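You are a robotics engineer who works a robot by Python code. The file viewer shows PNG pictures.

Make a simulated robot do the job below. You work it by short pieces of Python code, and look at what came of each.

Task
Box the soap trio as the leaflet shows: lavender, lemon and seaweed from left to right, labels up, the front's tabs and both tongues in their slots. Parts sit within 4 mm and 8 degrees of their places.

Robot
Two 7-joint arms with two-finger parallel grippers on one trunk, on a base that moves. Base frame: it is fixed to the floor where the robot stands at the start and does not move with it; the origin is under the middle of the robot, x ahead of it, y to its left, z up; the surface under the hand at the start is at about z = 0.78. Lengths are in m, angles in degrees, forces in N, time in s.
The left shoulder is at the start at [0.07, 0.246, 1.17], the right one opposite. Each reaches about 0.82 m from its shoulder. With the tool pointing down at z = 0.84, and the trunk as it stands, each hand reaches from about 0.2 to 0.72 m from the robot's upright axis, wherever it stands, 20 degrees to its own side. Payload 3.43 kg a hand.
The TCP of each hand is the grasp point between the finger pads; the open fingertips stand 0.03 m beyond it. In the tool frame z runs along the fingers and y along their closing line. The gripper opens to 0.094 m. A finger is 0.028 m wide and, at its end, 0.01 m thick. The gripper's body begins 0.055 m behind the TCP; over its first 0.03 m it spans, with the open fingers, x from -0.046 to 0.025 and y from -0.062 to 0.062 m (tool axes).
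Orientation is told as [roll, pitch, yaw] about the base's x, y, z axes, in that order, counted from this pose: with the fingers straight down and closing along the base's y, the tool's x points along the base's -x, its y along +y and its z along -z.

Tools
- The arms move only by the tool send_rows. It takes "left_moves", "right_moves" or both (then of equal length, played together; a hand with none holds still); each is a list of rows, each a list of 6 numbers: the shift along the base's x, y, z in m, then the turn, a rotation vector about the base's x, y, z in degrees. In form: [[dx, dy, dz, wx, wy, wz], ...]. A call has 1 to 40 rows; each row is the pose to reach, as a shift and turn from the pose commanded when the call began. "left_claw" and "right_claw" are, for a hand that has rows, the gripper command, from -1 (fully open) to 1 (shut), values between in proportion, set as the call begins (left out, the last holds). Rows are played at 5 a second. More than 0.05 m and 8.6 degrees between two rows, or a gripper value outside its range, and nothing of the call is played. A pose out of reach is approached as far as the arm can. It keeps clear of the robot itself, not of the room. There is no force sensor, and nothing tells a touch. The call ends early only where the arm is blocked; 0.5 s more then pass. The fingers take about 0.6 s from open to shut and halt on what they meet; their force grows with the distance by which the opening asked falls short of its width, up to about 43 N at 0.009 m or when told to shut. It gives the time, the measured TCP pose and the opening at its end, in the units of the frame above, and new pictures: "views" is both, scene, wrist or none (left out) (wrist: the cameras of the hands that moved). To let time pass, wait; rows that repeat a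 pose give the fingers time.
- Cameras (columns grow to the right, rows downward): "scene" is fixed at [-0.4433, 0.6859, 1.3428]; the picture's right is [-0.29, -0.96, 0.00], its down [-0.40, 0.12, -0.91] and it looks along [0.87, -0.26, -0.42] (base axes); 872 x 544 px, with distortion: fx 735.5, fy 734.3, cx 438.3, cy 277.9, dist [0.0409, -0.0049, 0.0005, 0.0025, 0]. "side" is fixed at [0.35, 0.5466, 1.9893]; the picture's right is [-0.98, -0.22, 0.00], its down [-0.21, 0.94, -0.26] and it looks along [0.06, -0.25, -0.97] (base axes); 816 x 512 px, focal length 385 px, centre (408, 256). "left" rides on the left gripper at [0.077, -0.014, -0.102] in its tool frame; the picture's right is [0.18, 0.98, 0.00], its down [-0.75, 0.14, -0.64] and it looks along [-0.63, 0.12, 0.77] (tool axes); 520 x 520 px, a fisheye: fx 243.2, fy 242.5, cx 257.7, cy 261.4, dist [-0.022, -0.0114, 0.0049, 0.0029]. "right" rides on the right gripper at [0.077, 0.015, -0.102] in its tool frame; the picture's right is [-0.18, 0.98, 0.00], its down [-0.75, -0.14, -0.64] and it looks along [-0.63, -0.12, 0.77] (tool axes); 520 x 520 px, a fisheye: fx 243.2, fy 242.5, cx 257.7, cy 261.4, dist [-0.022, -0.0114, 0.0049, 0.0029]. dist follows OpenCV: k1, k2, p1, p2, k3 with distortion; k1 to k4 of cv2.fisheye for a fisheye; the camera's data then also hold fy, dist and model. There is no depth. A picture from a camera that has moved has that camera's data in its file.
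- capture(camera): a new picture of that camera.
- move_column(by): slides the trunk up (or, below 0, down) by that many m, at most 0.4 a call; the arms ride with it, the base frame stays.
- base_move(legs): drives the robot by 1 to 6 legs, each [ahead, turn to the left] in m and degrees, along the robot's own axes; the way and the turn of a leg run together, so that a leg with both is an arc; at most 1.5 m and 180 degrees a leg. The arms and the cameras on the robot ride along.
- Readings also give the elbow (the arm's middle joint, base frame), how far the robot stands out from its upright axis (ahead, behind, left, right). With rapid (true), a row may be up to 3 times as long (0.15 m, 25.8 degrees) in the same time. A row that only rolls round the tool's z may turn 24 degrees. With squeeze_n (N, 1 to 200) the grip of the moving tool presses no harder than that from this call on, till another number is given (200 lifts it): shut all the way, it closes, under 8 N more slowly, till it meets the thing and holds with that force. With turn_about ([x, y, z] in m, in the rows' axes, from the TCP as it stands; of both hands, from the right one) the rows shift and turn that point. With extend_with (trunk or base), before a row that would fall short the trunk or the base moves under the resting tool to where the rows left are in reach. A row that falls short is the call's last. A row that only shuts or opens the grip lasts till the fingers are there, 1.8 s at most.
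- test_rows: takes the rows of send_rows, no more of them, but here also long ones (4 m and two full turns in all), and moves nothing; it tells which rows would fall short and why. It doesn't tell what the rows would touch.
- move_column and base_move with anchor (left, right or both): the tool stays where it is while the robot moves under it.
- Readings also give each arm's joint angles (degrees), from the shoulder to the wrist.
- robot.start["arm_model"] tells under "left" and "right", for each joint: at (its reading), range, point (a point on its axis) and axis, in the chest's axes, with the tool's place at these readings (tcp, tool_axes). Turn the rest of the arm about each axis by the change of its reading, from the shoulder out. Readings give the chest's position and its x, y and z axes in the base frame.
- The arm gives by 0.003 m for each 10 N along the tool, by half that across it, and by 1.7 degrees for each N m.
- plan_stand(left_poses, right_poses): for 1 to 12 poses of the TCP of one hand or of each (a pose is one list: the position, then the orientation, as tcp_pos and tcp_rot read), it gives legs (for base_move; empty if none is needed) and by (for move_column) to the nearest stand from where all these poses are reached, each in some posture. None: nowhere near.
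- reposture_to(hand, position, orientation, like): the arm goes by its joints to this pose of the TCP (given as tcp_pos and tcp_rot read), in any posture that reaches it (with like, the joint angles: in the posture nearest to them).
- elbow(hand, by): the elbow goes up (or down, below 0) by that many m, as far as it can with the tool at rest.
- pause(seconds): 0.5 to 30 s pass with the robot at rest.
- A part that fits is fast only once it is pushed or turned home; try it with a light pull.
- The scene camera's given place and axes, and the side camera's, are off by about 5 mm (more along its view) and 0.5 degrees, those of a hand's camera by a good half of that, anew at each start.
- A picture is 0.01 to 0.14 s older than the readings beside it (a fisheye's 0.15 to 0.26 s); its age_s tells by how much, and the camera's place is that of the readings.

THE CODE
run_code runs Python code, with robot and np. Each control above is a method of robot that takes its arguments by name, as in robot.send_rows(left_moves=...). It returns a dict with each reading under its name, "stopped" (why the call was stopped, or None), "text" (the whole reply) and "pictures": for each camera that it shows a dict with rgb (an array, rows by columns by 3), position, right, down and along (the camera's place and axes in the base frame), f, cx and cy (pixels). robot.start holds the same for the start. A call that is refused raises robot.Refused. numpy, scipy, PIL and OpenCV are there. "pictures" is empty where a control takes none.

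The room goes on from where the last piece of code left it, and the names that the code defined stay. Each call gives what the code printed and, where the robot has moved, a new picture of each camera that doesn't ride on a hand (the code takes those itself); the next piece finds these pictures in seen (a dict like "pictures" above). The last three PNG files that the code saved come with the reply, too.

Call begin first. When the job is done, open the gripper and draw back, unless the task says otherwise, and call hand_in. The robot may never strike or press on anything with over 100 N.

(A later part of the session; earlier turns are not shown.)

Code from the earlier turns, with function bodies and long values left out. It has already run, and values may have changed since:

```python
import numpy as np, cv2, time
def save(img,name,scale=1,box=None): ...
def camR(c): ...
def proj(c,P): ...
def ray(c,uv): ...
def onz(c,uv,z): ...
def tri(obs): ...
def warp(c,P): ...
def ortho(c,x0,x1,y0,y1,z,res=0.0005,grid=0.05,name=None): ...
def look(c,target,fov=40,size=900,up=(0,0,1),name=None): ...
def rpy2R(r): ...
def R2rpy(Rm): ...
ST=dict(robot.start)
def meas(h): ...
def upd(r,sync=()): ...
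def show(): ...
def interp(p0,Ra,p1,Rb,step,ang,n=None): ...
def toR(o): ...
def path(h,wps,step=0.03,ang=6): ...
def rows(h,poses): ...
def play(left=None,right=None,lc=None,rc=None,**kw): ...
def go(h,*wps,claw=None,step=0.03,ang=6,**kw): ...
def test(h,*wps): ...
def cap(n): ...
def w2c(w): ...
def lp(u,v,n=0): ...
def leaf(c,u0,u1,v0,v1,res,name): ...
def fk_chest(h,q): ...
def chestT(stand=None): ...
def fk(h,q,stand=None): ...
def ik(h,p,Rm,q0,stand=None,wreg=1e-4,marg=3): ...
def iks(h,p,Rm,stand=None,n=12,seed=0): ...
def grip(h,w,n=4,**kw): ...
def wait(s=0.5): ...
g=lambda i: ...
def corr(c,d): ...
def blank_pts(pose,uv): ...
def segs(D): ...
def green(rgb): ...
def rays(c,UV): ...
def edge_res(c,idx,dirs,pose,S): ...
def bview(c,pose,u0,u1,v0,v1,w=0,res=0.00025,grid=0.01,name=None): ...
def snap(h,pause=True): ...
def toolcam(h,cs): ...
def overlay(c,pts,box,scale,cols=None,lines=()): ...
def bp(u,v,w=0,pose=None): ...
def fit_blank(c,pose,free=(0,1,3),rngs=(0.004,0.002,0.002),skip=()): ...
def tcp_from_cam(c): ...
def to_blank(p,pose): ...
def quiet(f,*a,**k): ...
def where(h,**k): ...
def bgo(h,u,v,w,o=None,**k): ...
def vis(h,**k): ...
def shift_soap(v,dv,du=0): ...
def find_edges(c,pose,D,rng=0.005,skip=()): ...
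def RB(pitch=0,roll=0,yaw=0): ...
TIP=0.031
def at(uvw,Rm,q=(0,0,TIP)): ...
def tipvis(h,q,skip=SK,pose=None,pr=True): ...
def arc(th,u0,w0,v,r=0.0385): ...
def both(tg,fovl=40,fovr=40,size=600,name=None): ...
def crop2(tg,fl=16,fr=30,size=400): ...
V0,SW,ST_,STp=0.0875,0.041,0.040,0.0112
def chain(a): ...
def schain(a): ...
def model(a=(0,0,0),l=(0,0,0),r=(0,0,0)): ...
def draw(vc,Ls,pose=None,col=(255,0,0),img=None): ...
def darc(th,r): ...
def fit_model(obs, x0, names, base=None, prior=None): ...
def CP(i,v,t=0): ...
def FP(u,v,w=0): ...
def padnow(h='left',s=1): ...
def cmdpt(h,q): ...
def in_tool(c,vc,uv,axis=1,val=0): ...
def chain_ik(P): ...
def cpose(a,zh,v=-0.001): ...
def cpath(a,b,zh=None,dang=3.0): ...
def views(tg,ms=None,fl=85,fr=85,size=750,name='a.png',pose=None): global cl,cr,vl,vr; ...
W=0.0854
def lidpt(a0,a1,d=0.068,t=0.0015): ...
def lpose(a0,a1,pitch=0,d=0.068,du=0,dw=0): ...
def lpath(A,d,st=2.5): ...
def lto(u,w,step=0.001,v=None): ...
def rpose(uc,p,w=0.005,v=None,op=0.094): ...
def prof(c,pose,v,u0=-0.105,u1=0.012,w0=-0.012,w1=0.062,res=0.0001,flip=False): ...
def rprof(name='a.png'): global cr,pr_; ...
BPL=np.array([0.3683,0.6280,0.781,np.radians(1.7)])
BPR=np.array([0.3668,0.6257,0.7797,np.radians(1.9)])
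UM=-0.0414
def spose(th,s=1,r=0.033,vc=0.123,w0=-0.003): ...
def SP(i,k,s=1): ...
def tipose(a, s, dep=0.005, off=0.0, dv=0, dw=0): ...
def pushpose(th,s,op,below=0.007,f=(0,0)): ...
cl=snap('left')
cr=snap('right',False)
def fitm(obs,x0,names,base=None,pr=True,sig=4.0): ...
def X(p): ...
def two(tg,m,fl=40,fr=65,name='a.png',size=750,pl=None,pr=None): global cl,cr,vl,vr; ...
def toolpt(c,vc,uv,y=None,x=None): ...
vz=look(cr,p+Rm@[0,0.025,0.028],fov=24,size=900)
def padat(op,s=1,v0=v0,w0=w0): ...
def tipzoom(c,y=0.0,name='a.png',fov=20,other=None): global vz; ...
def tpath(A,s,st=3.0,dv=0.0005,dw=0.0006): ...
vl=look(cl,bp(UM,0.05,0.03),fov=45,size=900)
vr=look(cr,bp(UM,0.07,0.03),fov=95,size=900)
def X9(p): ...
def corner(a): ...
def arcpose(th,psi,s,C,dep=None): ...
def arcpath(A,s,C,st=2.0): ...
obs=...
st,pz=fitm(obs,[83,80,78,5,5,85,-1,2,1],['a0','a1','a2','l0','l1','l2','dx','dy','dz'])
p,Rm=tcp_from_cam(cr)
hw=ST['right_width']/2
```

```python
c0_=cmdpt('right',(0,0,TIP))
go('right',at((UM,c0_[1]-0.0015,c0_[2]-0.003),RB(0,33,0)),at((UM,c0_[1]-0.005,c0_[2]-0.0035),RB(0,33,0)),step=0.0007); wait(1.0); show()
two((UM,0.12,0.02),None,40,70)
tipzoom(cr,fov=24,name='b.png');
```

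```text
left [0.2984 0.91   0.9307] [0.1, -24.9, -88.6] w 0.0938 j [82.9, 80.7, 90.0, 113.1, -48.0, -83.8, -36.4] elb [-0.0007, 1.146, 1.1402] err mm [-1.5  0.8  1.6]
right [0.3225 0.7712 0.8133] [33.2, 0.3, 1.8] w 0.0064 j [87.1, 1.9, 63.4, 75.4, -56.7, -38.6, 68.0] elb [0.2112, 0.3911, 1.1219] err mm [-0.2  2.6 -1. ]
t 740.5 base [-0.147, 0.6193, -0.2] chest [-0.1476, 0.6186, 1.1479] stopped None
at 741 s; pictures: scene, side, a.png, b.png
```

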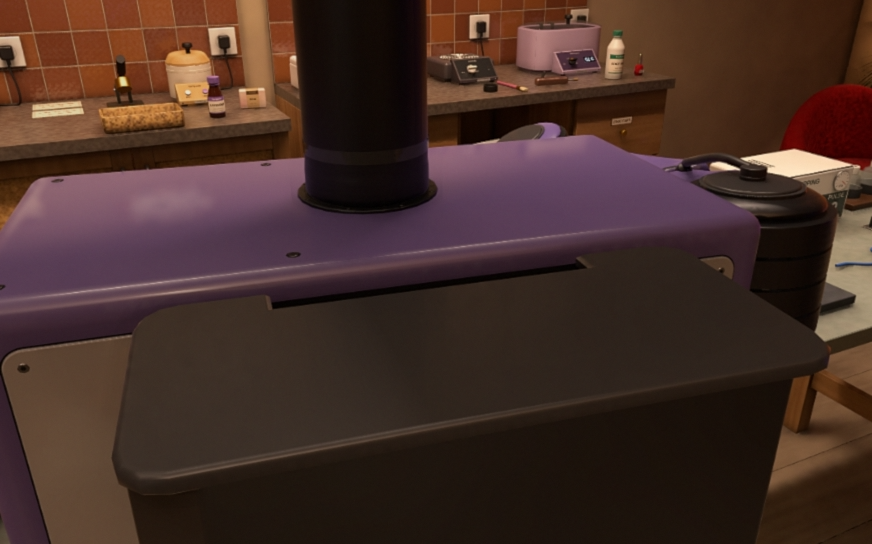

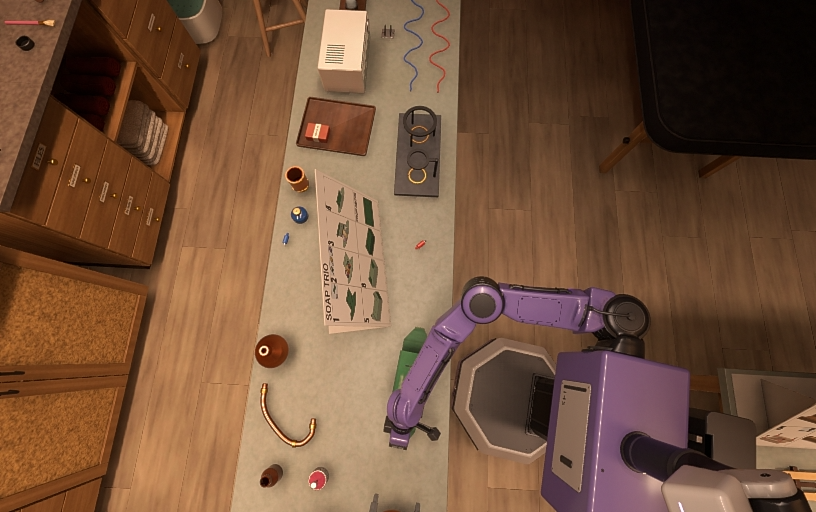

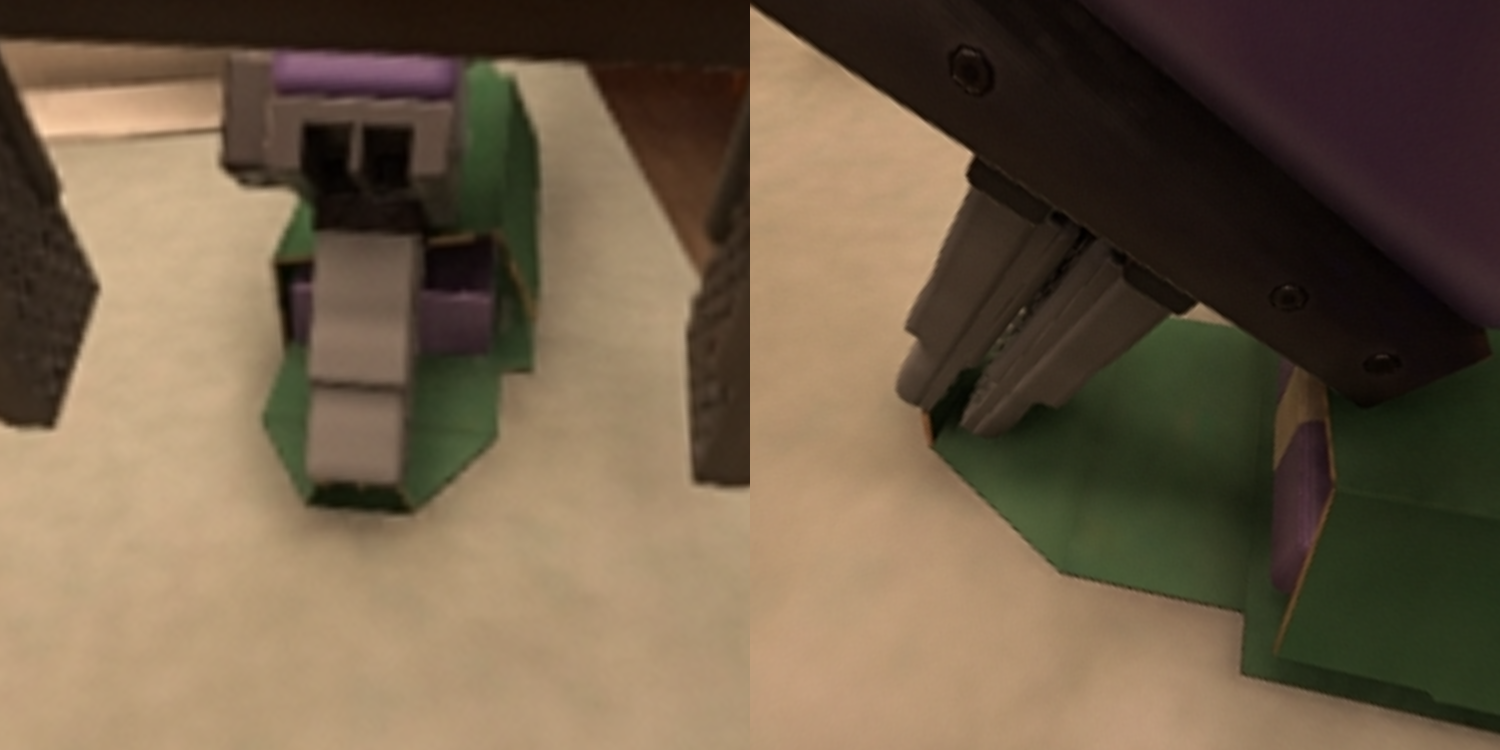

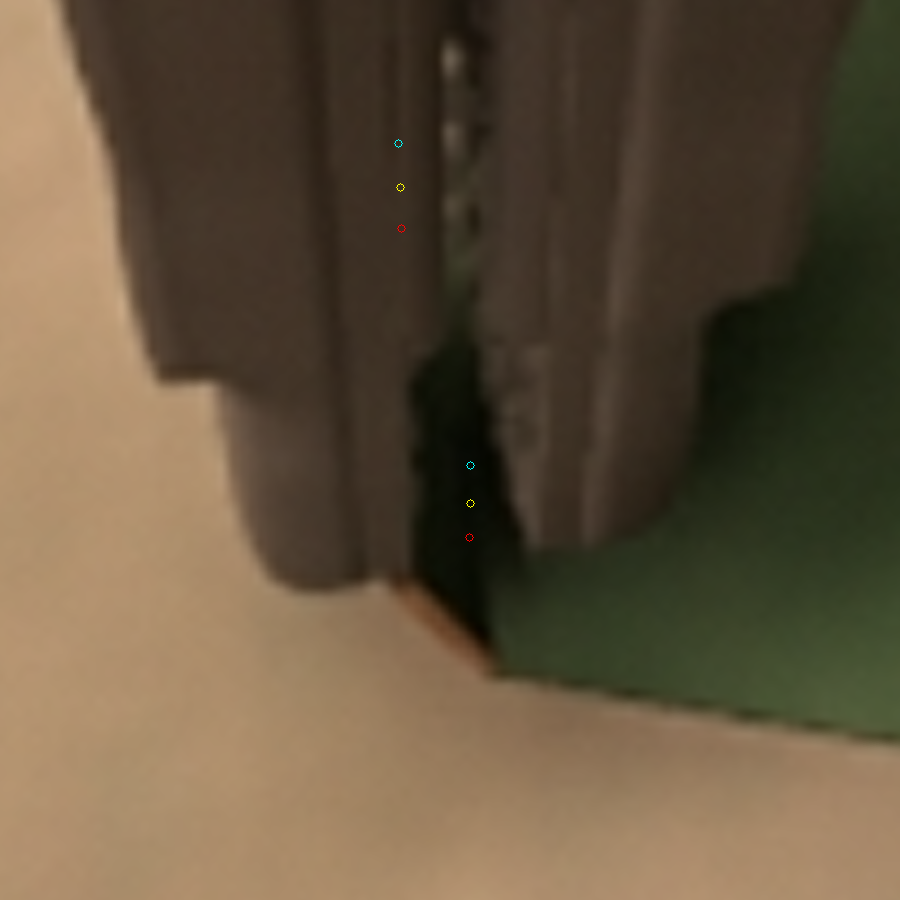

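```python
c0_=cmdpt('right',(0,0,TIP))
go('right',at((UM,c0_[1]+0.002,0.03),RB(0,28,0)),step=0.003,claw=None)
go('right',at((UM,0.158,0.062),RB(0,15,0)),step=0.005)
grip('right',0.06,n=3); show()
two((UM,0.12,0.03),None,40,60)
```

```text
left [0.2987 0.9098 0.9305] [0.1, -24.9, -88.6] w 0.0938 j [83.4, 80.8, 90.3, 113.2, -47.5, -84.5, -35.9] elb [0.0001, 1.1452, 1.1373] err mm [-1.2  0.6  1.4]
right [0.3227 0.7777 0.8706] [14.8, 0.3, 1.9] w 0.0596 j [100.3, -9.2, 61.3, 70.0, -45.2, -61.2, 83.0] elb [0.2023, 0.4418, 1.179] err mm [ 0.2  2.3 -0.1]
t 745.9 base [-0.1471, 0.6193, -0.2] chest [-0.147, 0.6182, 1.1437] stopped None
at 746 s; pictures: scene, side, a.png
```

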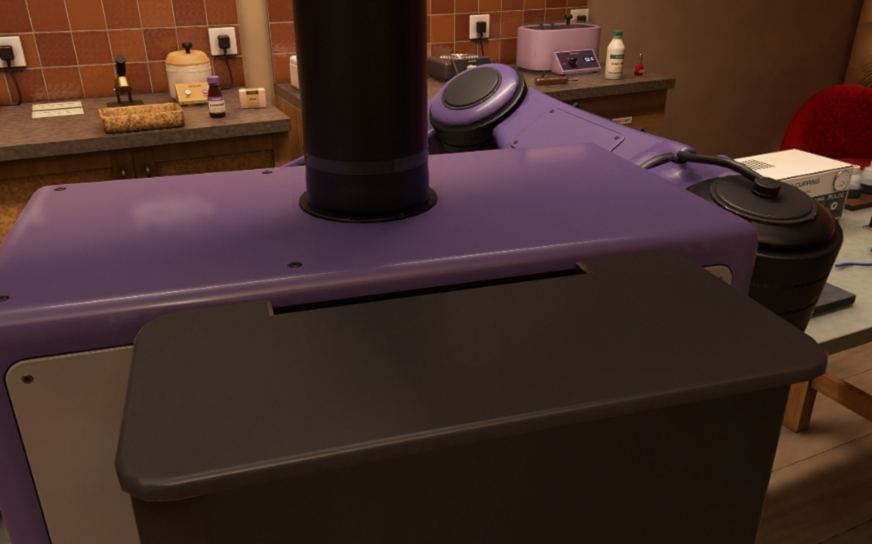

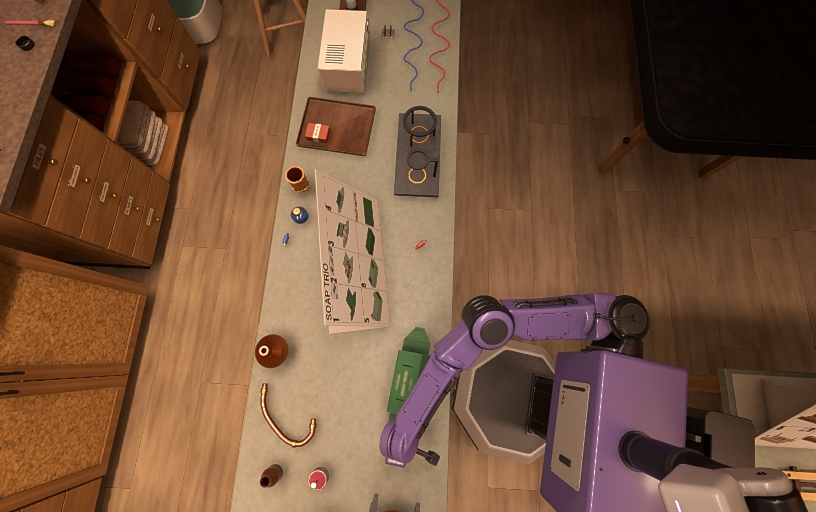

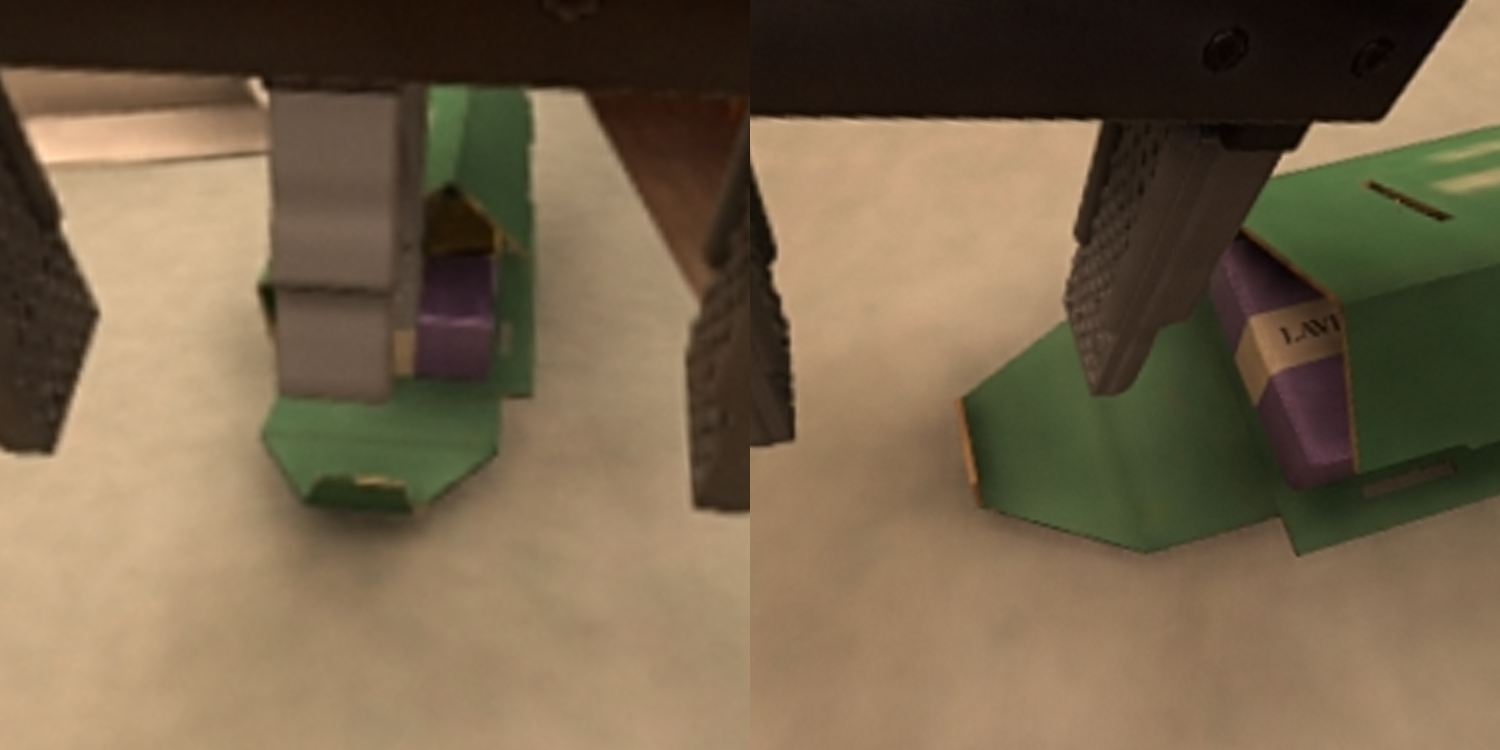

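```python
vz=look(cr,bp(UM,0.155,0.02),fov=22,size=900); save(vz['rgb'],'a.png')
obs=[(vr,X((1298,555)),FP(-.0936,V0,0)),(vr,X((1282,517)),SP(0,-1)),(vr,X((1147,551)),SP(1,-1)),(vr,X((981,505)),SP(2,-1)),(vr,X((973,483)),SP(3,-1)),(vr,X((958,402)),SP(3,1)),(vr,X((1338,302)),CP(2,W)),(vr,X((1356,472)),CP(3,W)),
 (vr,X((1364,492)),FP(-.0818,.062,0)),(vr,X((1455,468)),FP(-.0818,.033,0))]
st,pz=fitm(obs,[80,68,78,10,5,85,-1,-2,1,0],['a0','a1','a2','l0','l1','l2','dx','dy','dz','da'])
save(draw(vz,model((st['a0'],st['a1'],st['a2']),l=(st['l0'],st['l1'],st['l2'])),pose=pz),'b.png')
p,Rm=tcp_from_cam(cr); print(np.round(to_blank(p+Rm@[0,0,TIP],pz)*1000,1),cmdpt('right',(0,0,TIP))*1000); print(np.round(schain((st['l0'],st['l1'],st['l2']))*1000,1))
```

```text
{'a0': 74.5, 'a1': 74.8, 'a2': 73.3, 'l0': 7.7, 'l1': -8.2, 'l2': 90.1, 'dx': -3.1, 'dy': -2.5, 'dz': 2.9, 'da': -0.6} res [-0.  2. -0. -1. -1.  0.  3.  3. -0.  0. -1. -3. -0.  0.  0. -0. -0.  0.
 -1. -2.]
[-39.2 163.1  58.1] [-41.4 158.   62. ]
[[ 87.5   0. ]
 [128.1   5.5]
 [168.1   5.1]
 [168.2  16.3]]
at 746 s; pictures: a.png, b.png
```

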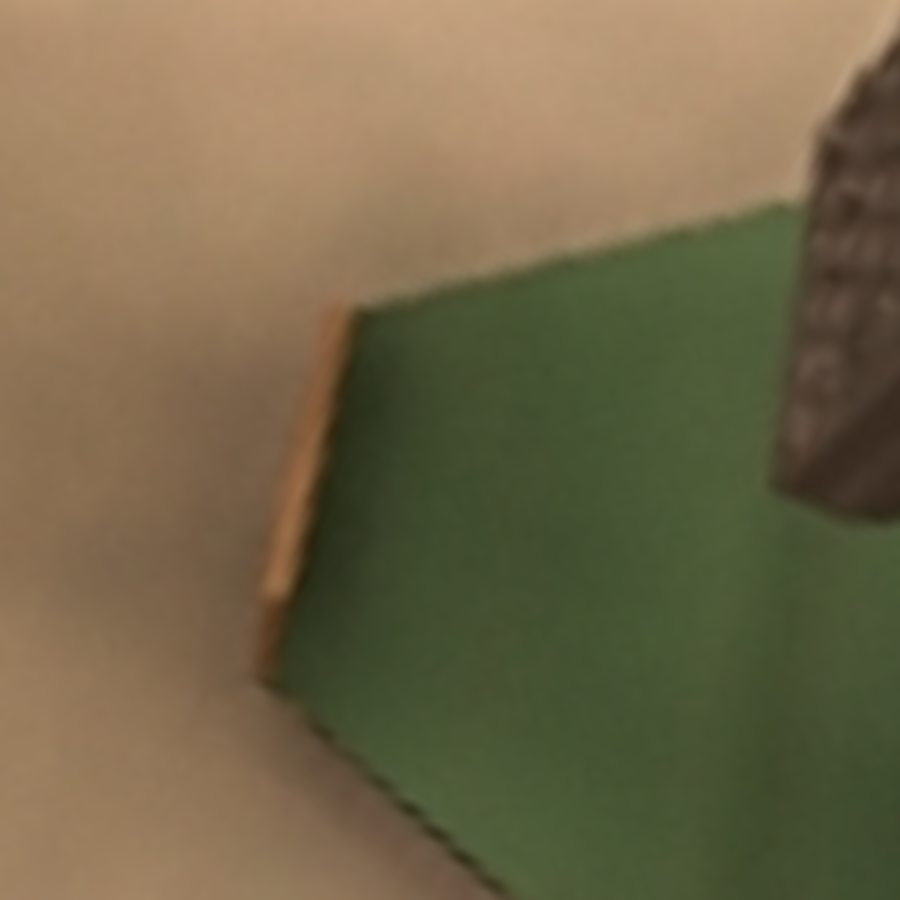

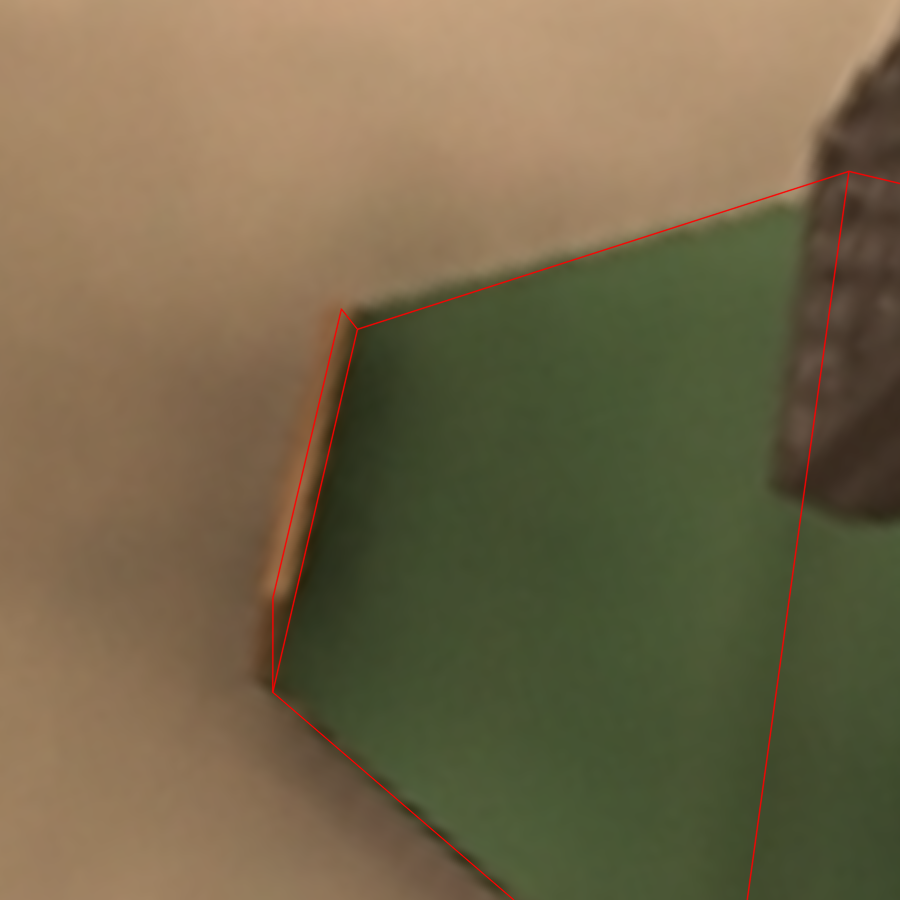

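```python
BPR=BPR+[0,-0.006,0,0]; BPL=BPL+[0,-0.006,0,0]
BP=BPR
go('right',at((UM,0.15,0.135),RB(0,8,0)),at((UM,-0.05,0.14),RB(0,8,45)),at((-0.06,-0.27,0.12),RB(0,25,90)),claw=None); grip('right',0.094,n=3)
BP=BPL
wl=[at((UM,0.12,0.15),RB(0,0,-70)),at((UM,-0.02,0.14),RB(0,0,-30)),at((UM,-0.152,0.11),RB(0,0,0))]
print(test('left',*wl,at((UM,-0.152,0.05),RB(0,0,0)),tipose((70,14,7),-1),tipose((15,0,104),-1)))
show()
```

```text
every row is in reach
left [0.2987 0.9095 0.9306] [0.1, -24.9, -88.6] w 0.0938 j [83.4, 80.8, 90.3, 113.2, -47.5, -84.5, -35.9] elb [0.0001, 1.1452, 1.1373] err mm [-1.2  0.3  1.5]
right [0.3161 0.3372 0.9262] [0.1, -24.7, 91.6] w 0.0936 j [100.9, 74.2, 70.3, 108.3, -44.5, -80.9, -41.3] elb [0.0263, 0.1003, 1.1562] err mm [-0.1  2.4 -1.6]
t 751.7 base [-0.1471, 0.6193, -0.2] chest [-0.147, 0.6179, 1.1437] stopped None
at 752 s; pictures: scene, side
```

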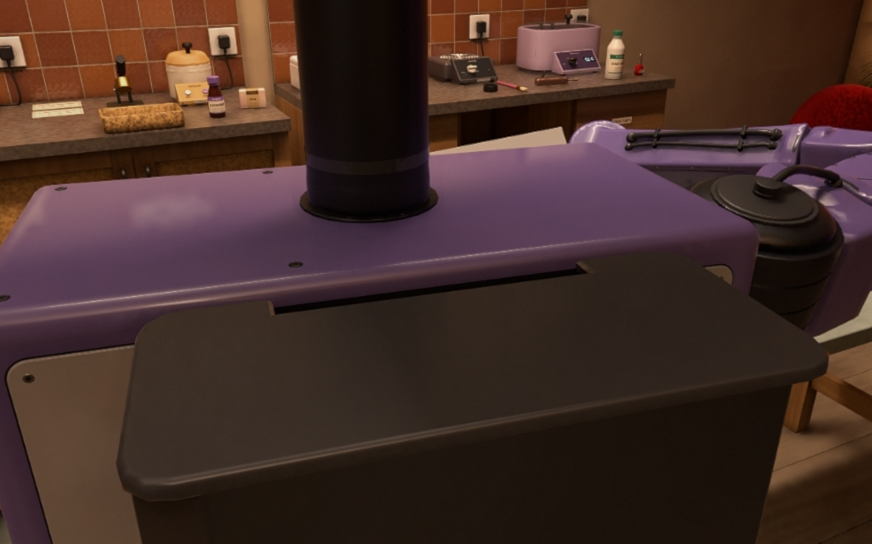

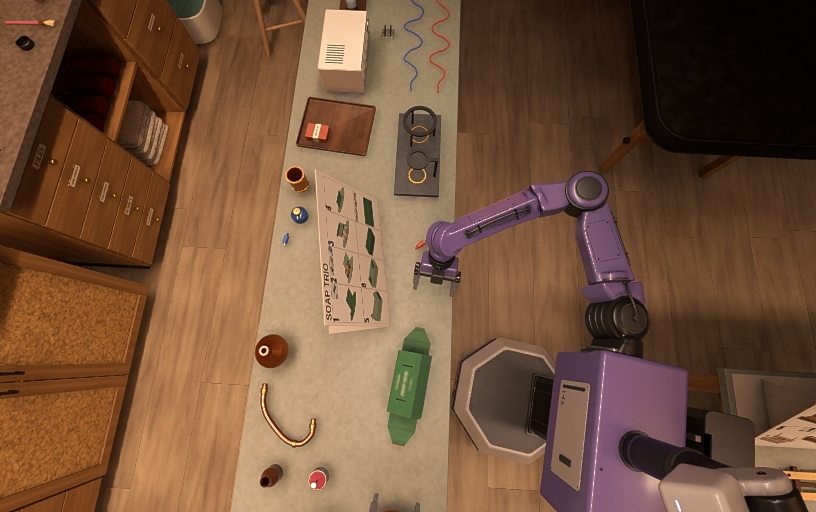

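```python
go('left',*wl,claw=w2c(0.026))
go('left',at((UM,-0.154,0.072),RB(0,0,0)),step=0.015); show()
two((UM,-0.12,0.04),None,65,40)
```

```text
left [0.3307 0.4674 0.8847] [0.1, 0.1, 1.7] w 0.0276 j [96.2, -14.8, 68.4, 59.2, -46.7, -87.6, 97.8] elb [0.1951, 0.7598, 1.1609] err mm [-0.8  0.6  0.7]
right [0.3158 0.3368 0.9263] [0.0, -24.9, 91.6] w 0.0936 j [99.2, 74.5, 72.5, 108.4, -44.6, -81.7, -40.7] elb [0.0275, 0.0989, 1.1525] err mm [-0.4  2.  -1.5]
t 757.9 base [-0.147, 0.6193, -0.2] chest [-0.1476, 0.6178, 1.143] stopped None
at 758 s; pictures: scene, side, a.png
```

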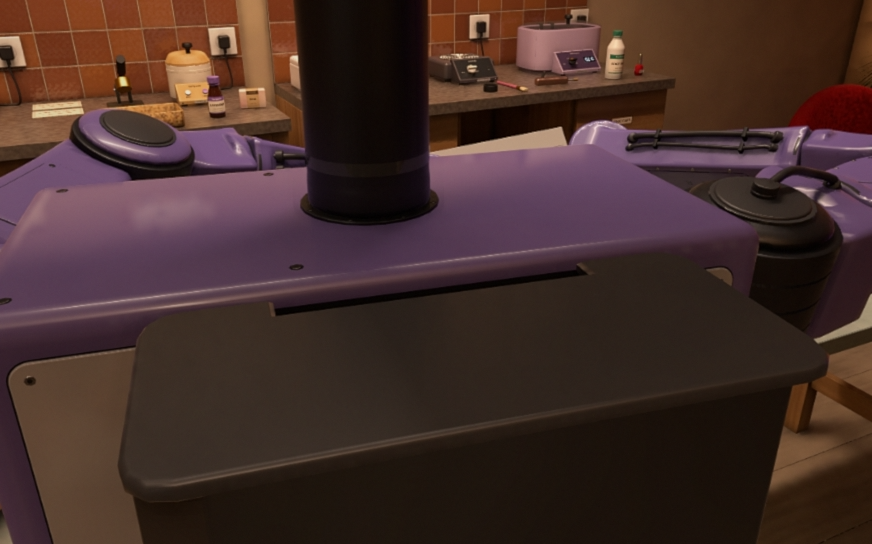

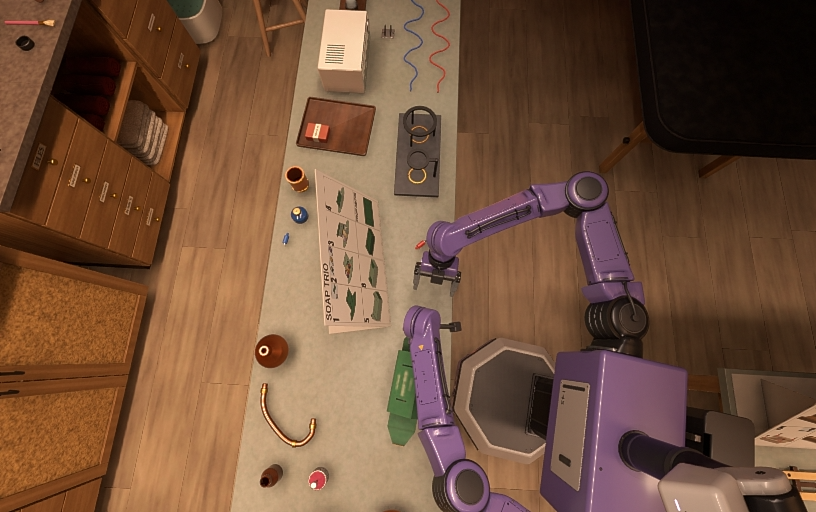

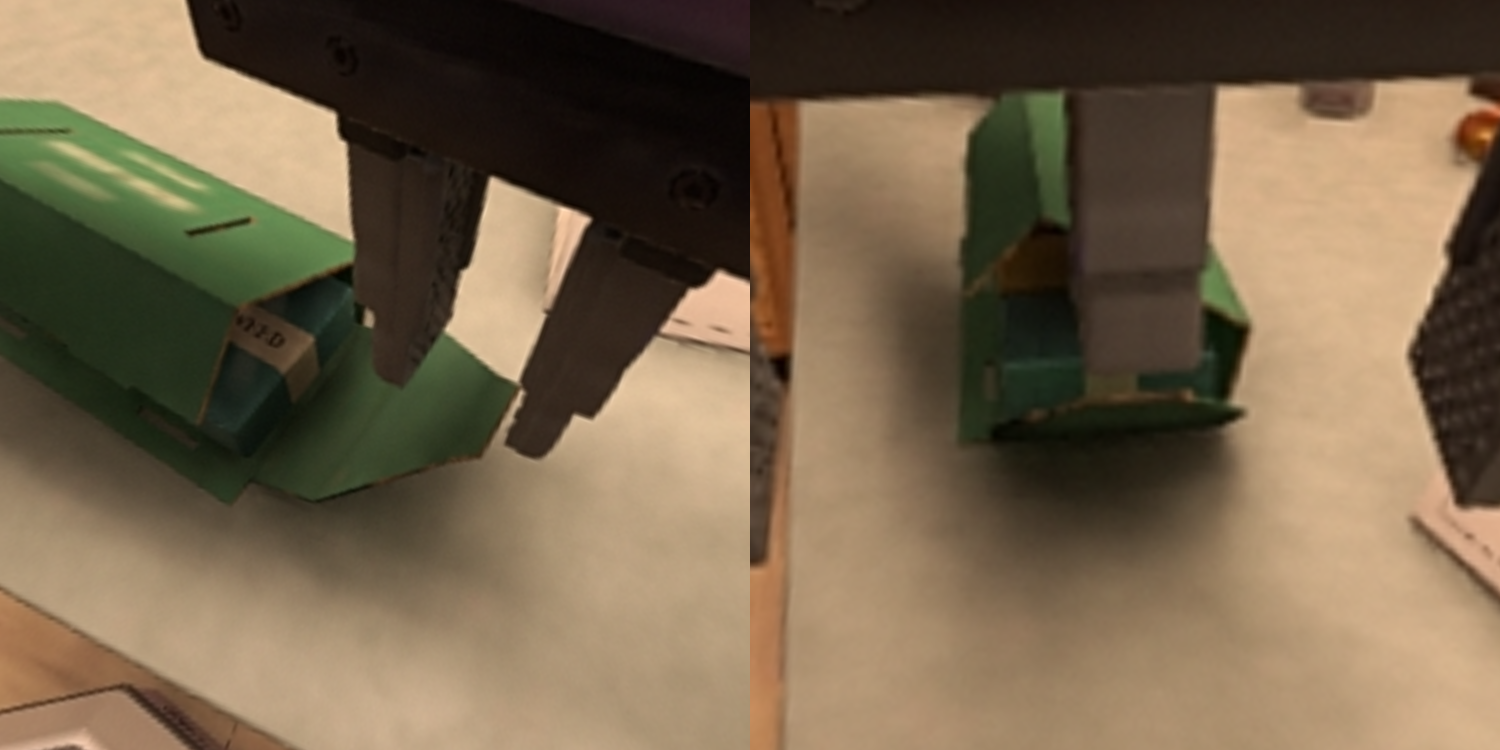

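```python
obs=[(vl,(232,503),FP(-.0936,-V0,0)),(vl,(248,481),SP(0,-1,-1)),(vl,(316,499),SP(1,-1,-1)),(vl,(482,454),SP(3,-1,-1)),(vl,(518,385),SP(3,1,-1)),(vl,(238,309),CP(2,-W)),(vl,(200,423),CP(3,-W)),
 (vl,(195,446),FP(-.0818,-.062,0)),(vl,(140,410),FP(-.0818,-.033,0)),(vl,(360,320),SP(0,1,-1))]
st,pz=fitm(obs,[76,72,75,40,0,0,0,0,0],['a0','a1','a2','r0','r1','dx','dy','dz','da'])
p,Rm=tcp_from_cam(cl); vis=to_blank(p+Rm@[0,0,TIP],pz); print(np.round(vis*1000,1),cmdpt('left',(0,0,TIP))*1000); print(np.round(schain((st['r0'],st['r1'],0))*1000,1))
m=model((st['a0'],st['a1'],st['a2']),r=(st['r0'],st['r1'],0))
Ls=[]
for s in (1,-1):
    Q=np.array([[x,s*ST['left_width']/2,z] for x,z in [(.014,TIP),(-.014,TIP),(-.014,-.0),(.014,-.0),(.014,TIP)]])
    Ls.append(np.array([to_blank(p+Rm@q,pz) for q in Q]))
save(np.hstack([draw(vl,m+Ls,pose=pz),draw(vr,m+Ls,pose=BPR)]),'a.png')
```

```text
{'a0': 74.6, 'a1': 74.7, 'a2': 74.2, 'r0': 37.5, 'r1': 0.1, 'dx': -3.5, 'dy': -1.5, 'dz': -1.8, 'da': 1.3} res [-3.  1.  1. -4. -0.  0. -0. -0.  1. -0. -0. -0.  0.  0.  1. -1. -1.  0.
  2.  4.]
[ -42.8 -150.8   75.1] [ -41.4 -154.    72. ]
[[ 87.5   0. ]
 [120.   25. ]
 [151.7  49.4]
 [160.6  56.2]]
at 758 s; pictures: a.png
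```

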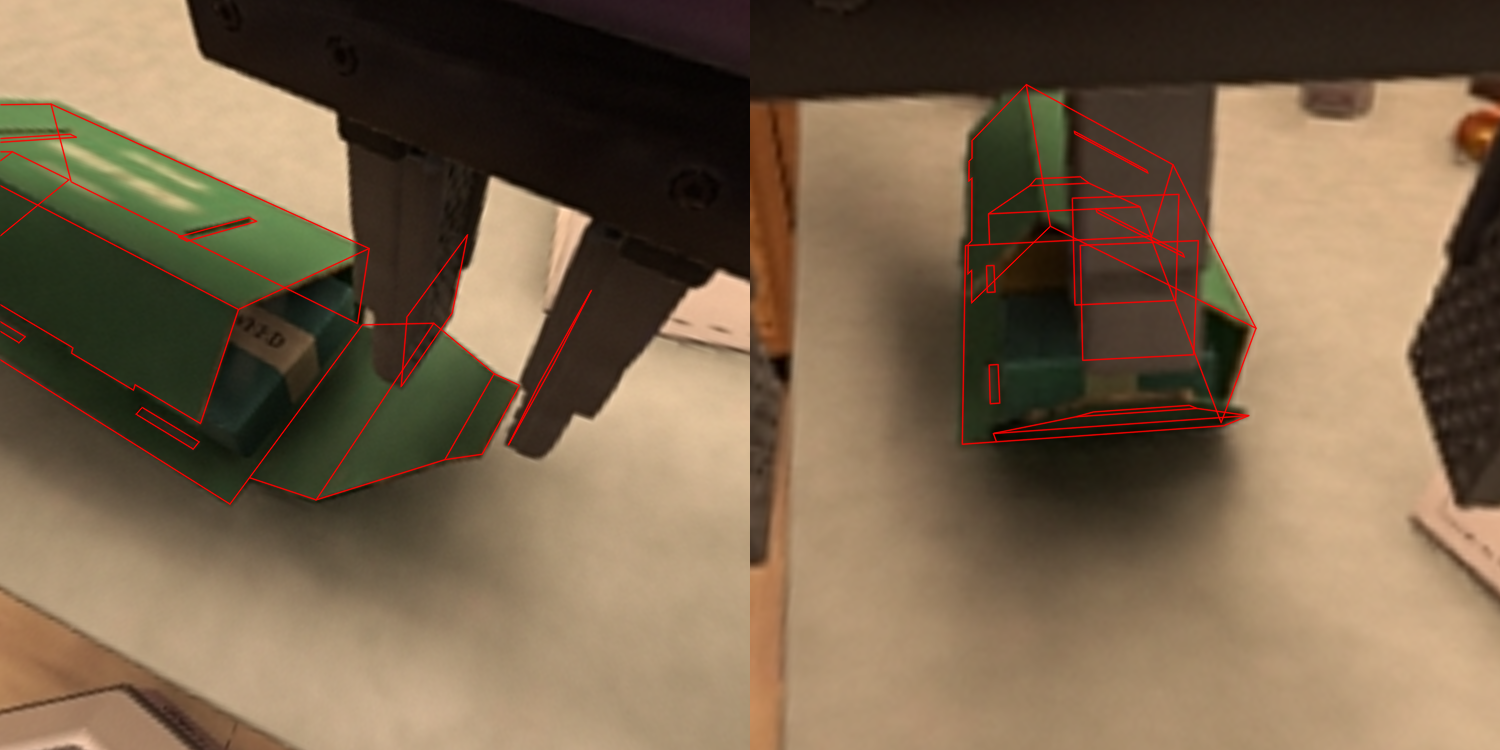

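```python
BP=BPL+[0.0005,-0.003,-0.002,0]; BPd=BP.copy()
op=0.027
go('left',at((UM,-0.153,0.07),RB(0,0,0)),at((UM,-0.153,0.051),RB(0,0,0)),step=0.005)
ps=[pushpose(38,-1,op,0.006)]
for t in np.linspace(0,1,16)[1:]: ps.append(pushpose(38+34*t,-1,op,0.0065,(9*min(1,t*1.6),7*min(1,t*1.6))))
go('left',ps[0],step=0.003); play(left=ps[1:]); show(); print(cmdpt('left',(0,-op/2,TIP))*1000)
two((UM,-0.09,0.055),None,65,30)
tipzoom(cl,y=-ST['left_width']/2,fov=24,name='b.png');
```

```text
left [0.3291 0.5239 0.894 ] [0.1, 0.1, 1.7] w 0.0263 j [99.6, -2.5, 68.6, 74.8, -49.4, -85.5, 99.7] elb [0.2091, 0.8219, 1.1784] err mm [-1.1  0.2  1.6]
right [0.3157 0.3367 0.9264] [0.0, -24.8, 91.5] w 0.0936 j [98.7, 74.5, 73.2, 108.4, -44.7, -81.9, -40.6] elb [0.0242, 0.1012, 1.1497] err mm [-0.5  1.9 -1.4]
t 765.9 base [-0.147, 0.6193, -0.2] chest [-0.1476, 0.6177, 1.1427] stopped None
[ -41.4        -107.61794973   82.44402805]
at 766 s; pictures: scene, side, a.png, b.png
```

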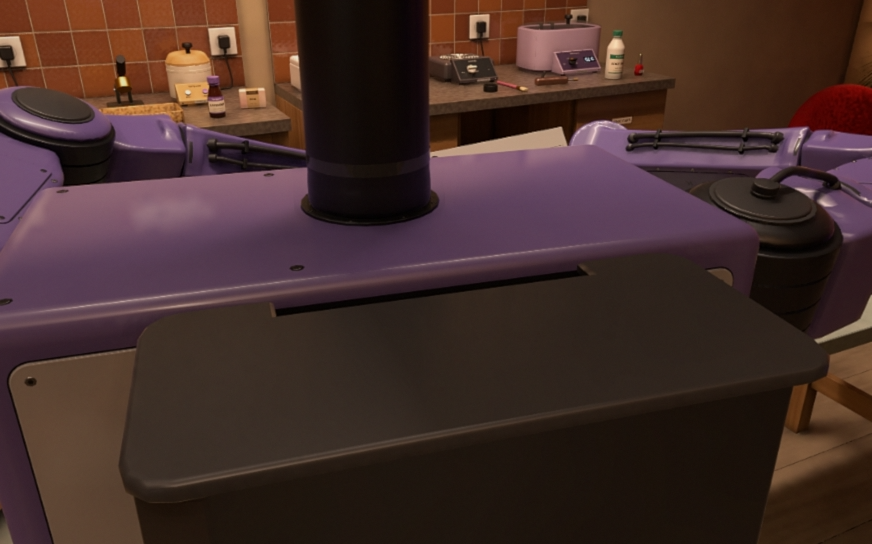

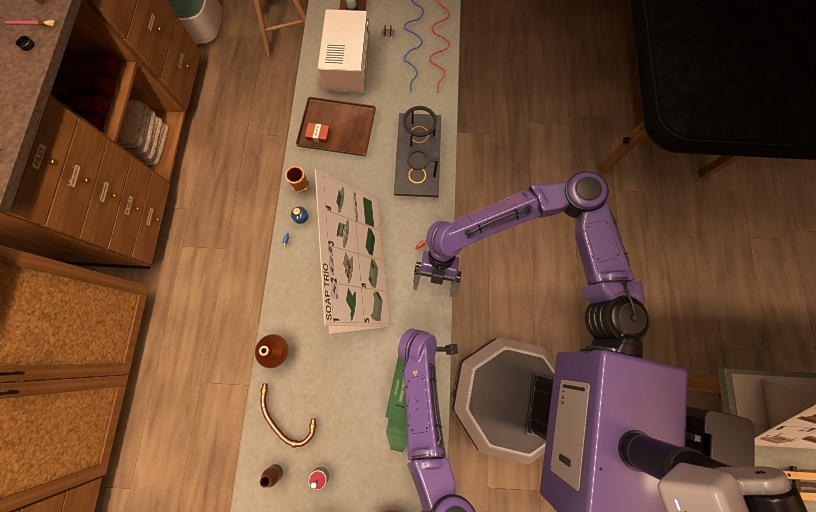

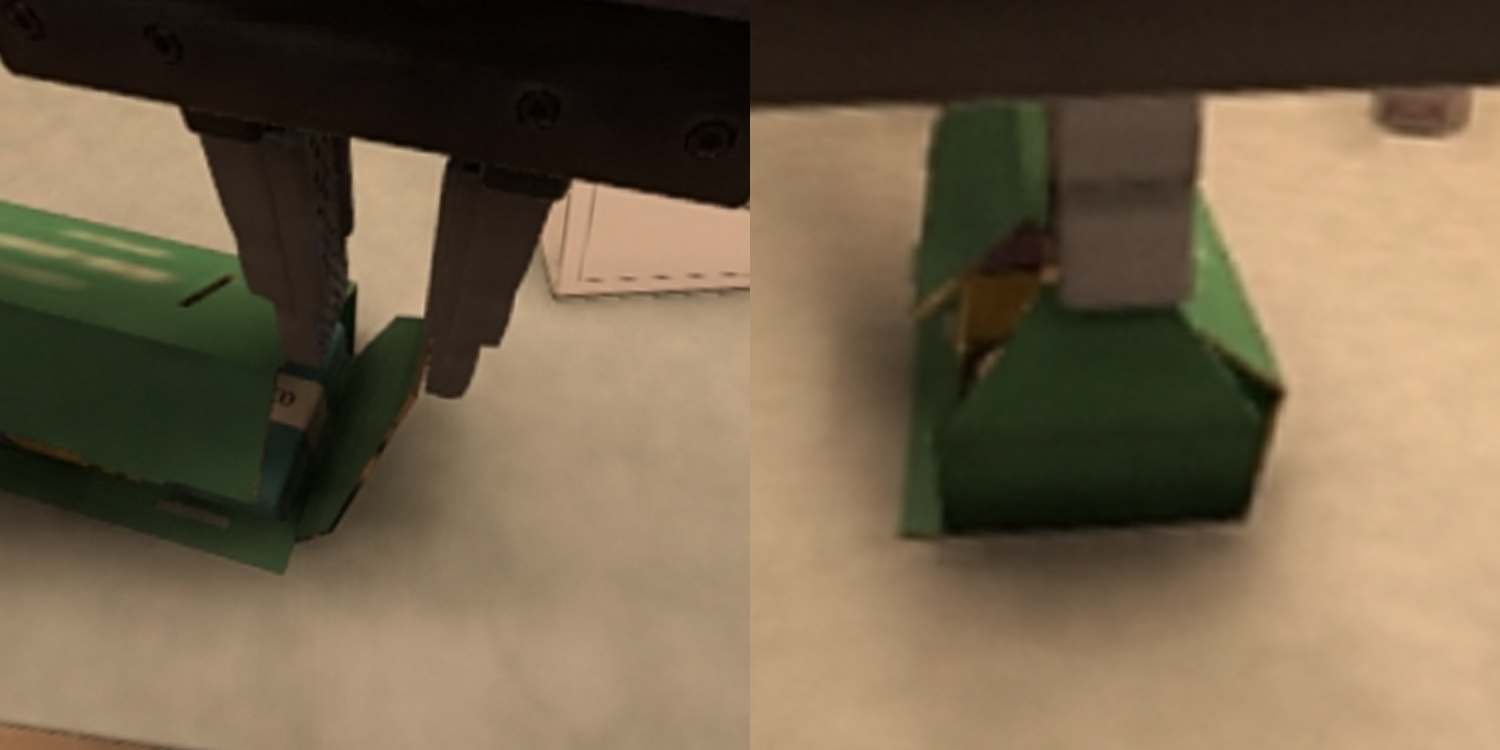

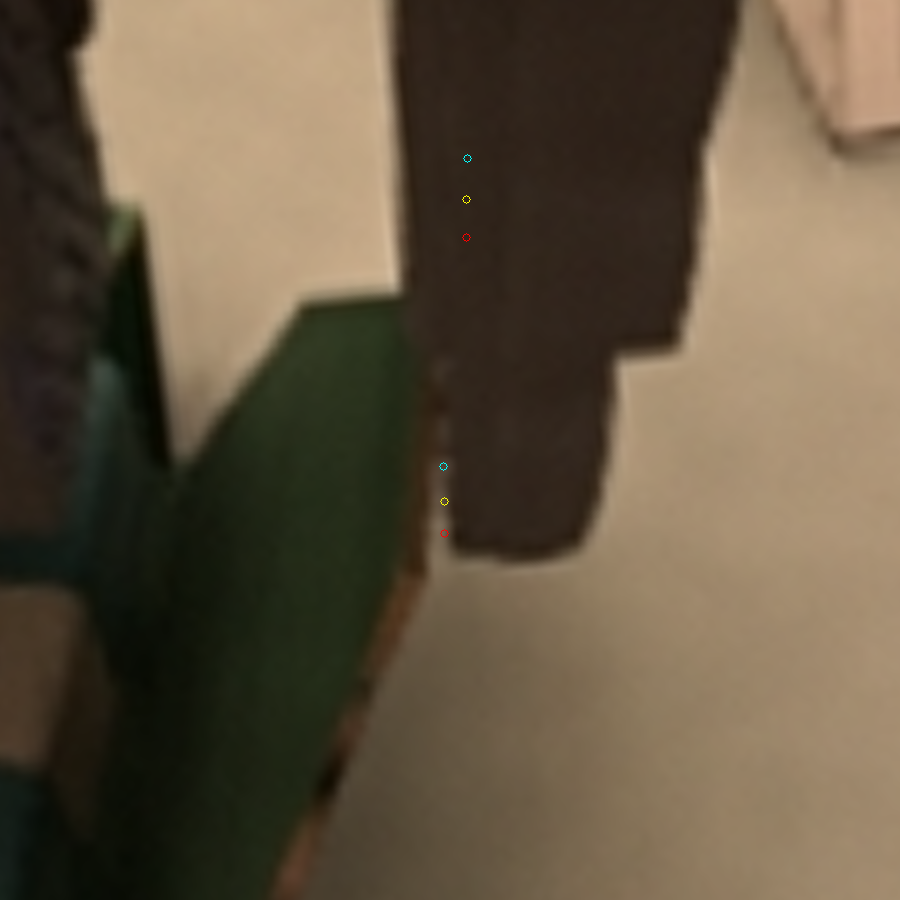

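```python
vzz=look(cl,bp(UM,-0.10,0.04),fov=45,size=1100); vzr=look(cr,bp(UM,-0.105,0.05),fov=22,size=1100)
save(np.hstack([vzz['rgb'],vzr['rgb']]),'a.png')
```

```text
at 766 s; pictures: none, as the robot has not moved
```

```python
save(vzz['rgb'],'a.png'); save(vzr['rgb'],'b.png')
```

```text
at 766 s; pictures: a.png, b.png
```

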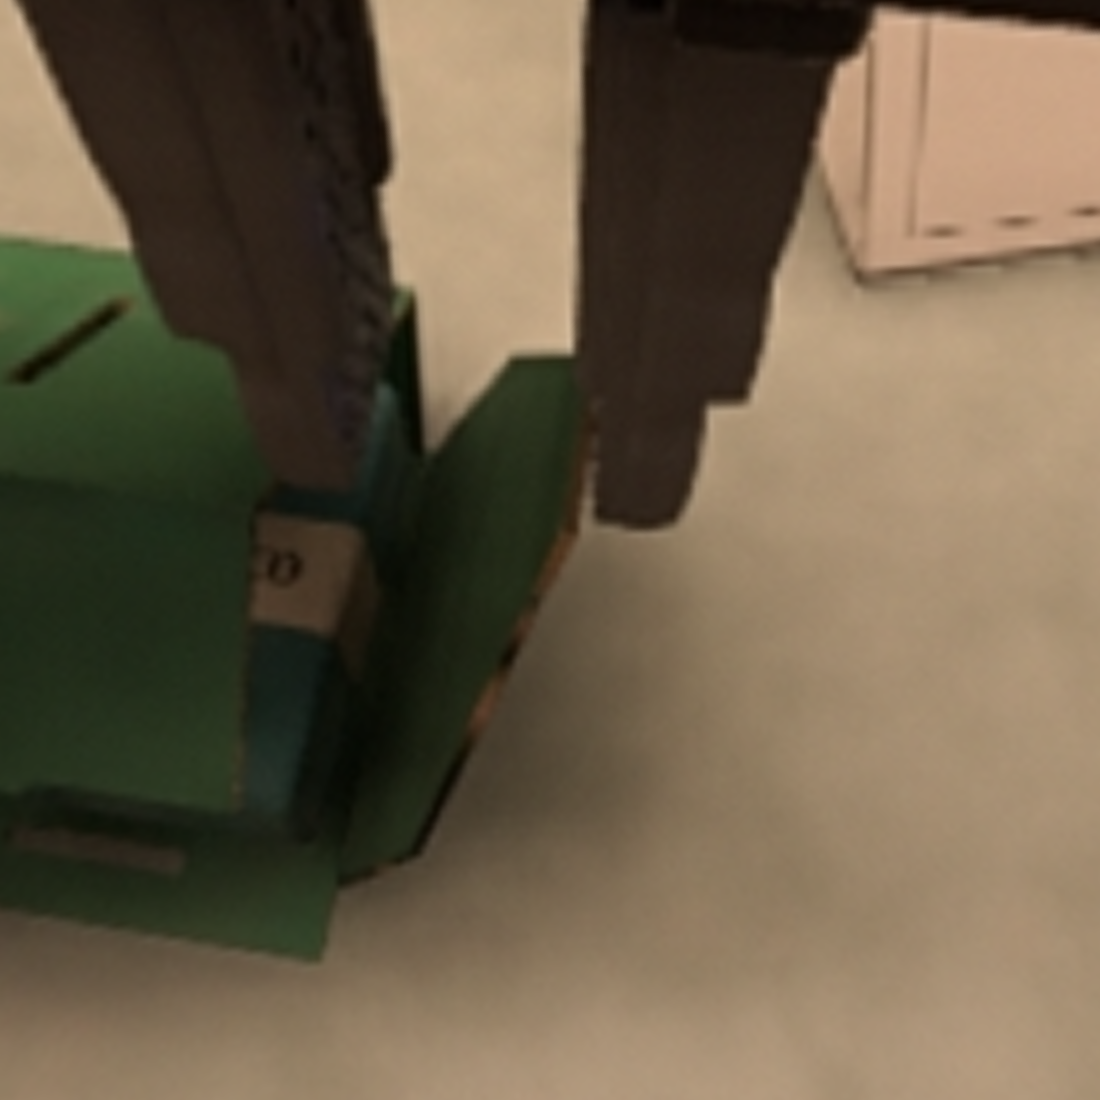

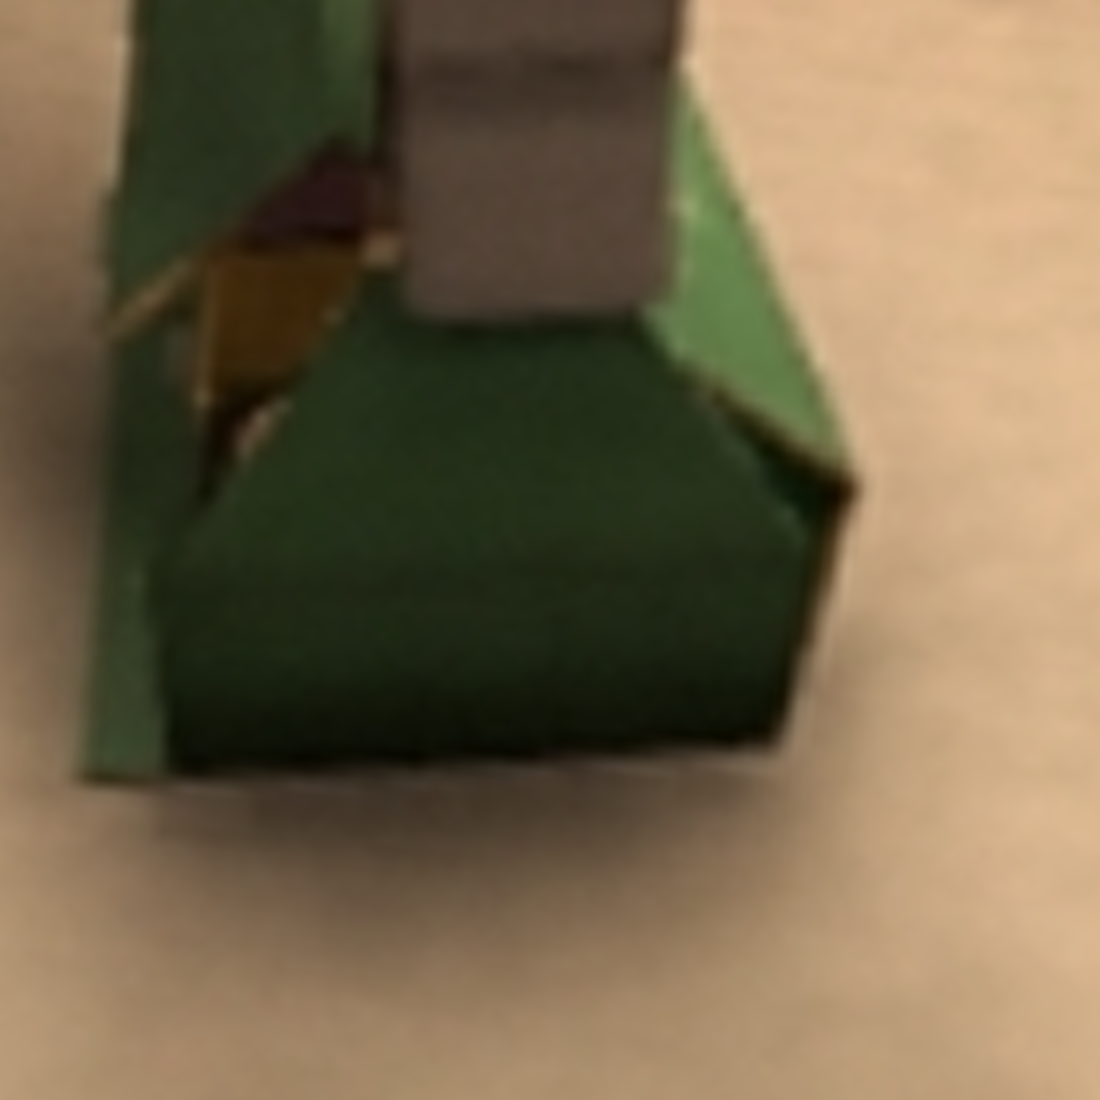

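```python
obs=[(vzz,(321,962),FP(-.0936,-V0,0)),(vzz,(337,885),SP(0,-1,-1)),(vzz,(414,857),SP(1,-1,-1)),(vzz,(514,358),SP(1,1,-1)),(vzz,(424,460),SP(0,1,-1)),(vzz,(573,533),SP(3,-1,-1)),(vzz,(254,512),CP(2,-W)),(vzz,(237,808),CP(3,-W)),(vzz,(183,863),FP(-.0818,-.062,0)),(vzz,(15,835),FP(-.0818,-.033,0)),(vzz,(412,290),CP(1,-W))]
st,pz=fitm(obs,[76,72,75,60,10,0,5,0,0],['a0','a1','a2','r0','r1','dx','dy','dz','da'],base=dict(r2=3),sig=15)
p,Rm=tcp_from_cam(cl); vis=to_blank(p+Rm@[0,-ST['left_width']/2,TIP],pz); print(np.round(vis*1000,1),cmdpt('left',(0,-op/2,TIP))*1000); print(np.round(schain((st['r0'],st['r1'],3))*1000,1))
BP=BPR
obs=[(vzr,(80,778),FP(-.0936,-V0,0)),(vzr,(168,772),SP(0,-1,-1)),(vzr,(778,745),SP(0,1,-1)),(vzr,(362,245),SP(3,-1,-1)),(vzr,(152,585),SP(1,-1,-1)),(vzr,(812,555),SP(1,1,-1)),(vzr,(855,480),CP(1,-W)),(vzr,(108,335),CP(3,-W))]
st2,pz2=fitm(obs,[76,72,60,10,0,5,0,0],['a0','a1','r0','r1','dx','dy','dz','da'],base=dict(r2=3,a2=74),sig=15)
BP=BPd
```

```text
{'a0': 74.5, 'a1': 69.7, 'a2': 74.2, 'r0': 65.7, 'r1': 4.6, 'dx': -5.4, 'dy': 15.4, 'dz': -1.1, 'da': -0.4} res [-2. -1. -2.  2.  2. -4. -2. -1.  5. -4. -1.  3.  3. -0.  0.  0. -0.  0.
 -3.  2. -3.  2.]
[ -36.8 -122.4   84.2] [ -41.4        -107.61794973   82.44402805]
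[[ 87.5   0. ]
 [104.4  37.4]
 [117.9  75. ]
 [121.1  85.8]]
{'a0': 75.8, 'a1': 68.4, 'r0': 66.0, 'r1': 6.1, 'dx': -1.8, 'dy': 14.0, 'dz': 0.5, 'da': -1.9} res [-1. -1.  2.  1. -1. -2.  6. -0. -6. -0. -1.  1.  0.  1. -0. -0.]
at 766 s; pictures: none, as the robot has not moved
```

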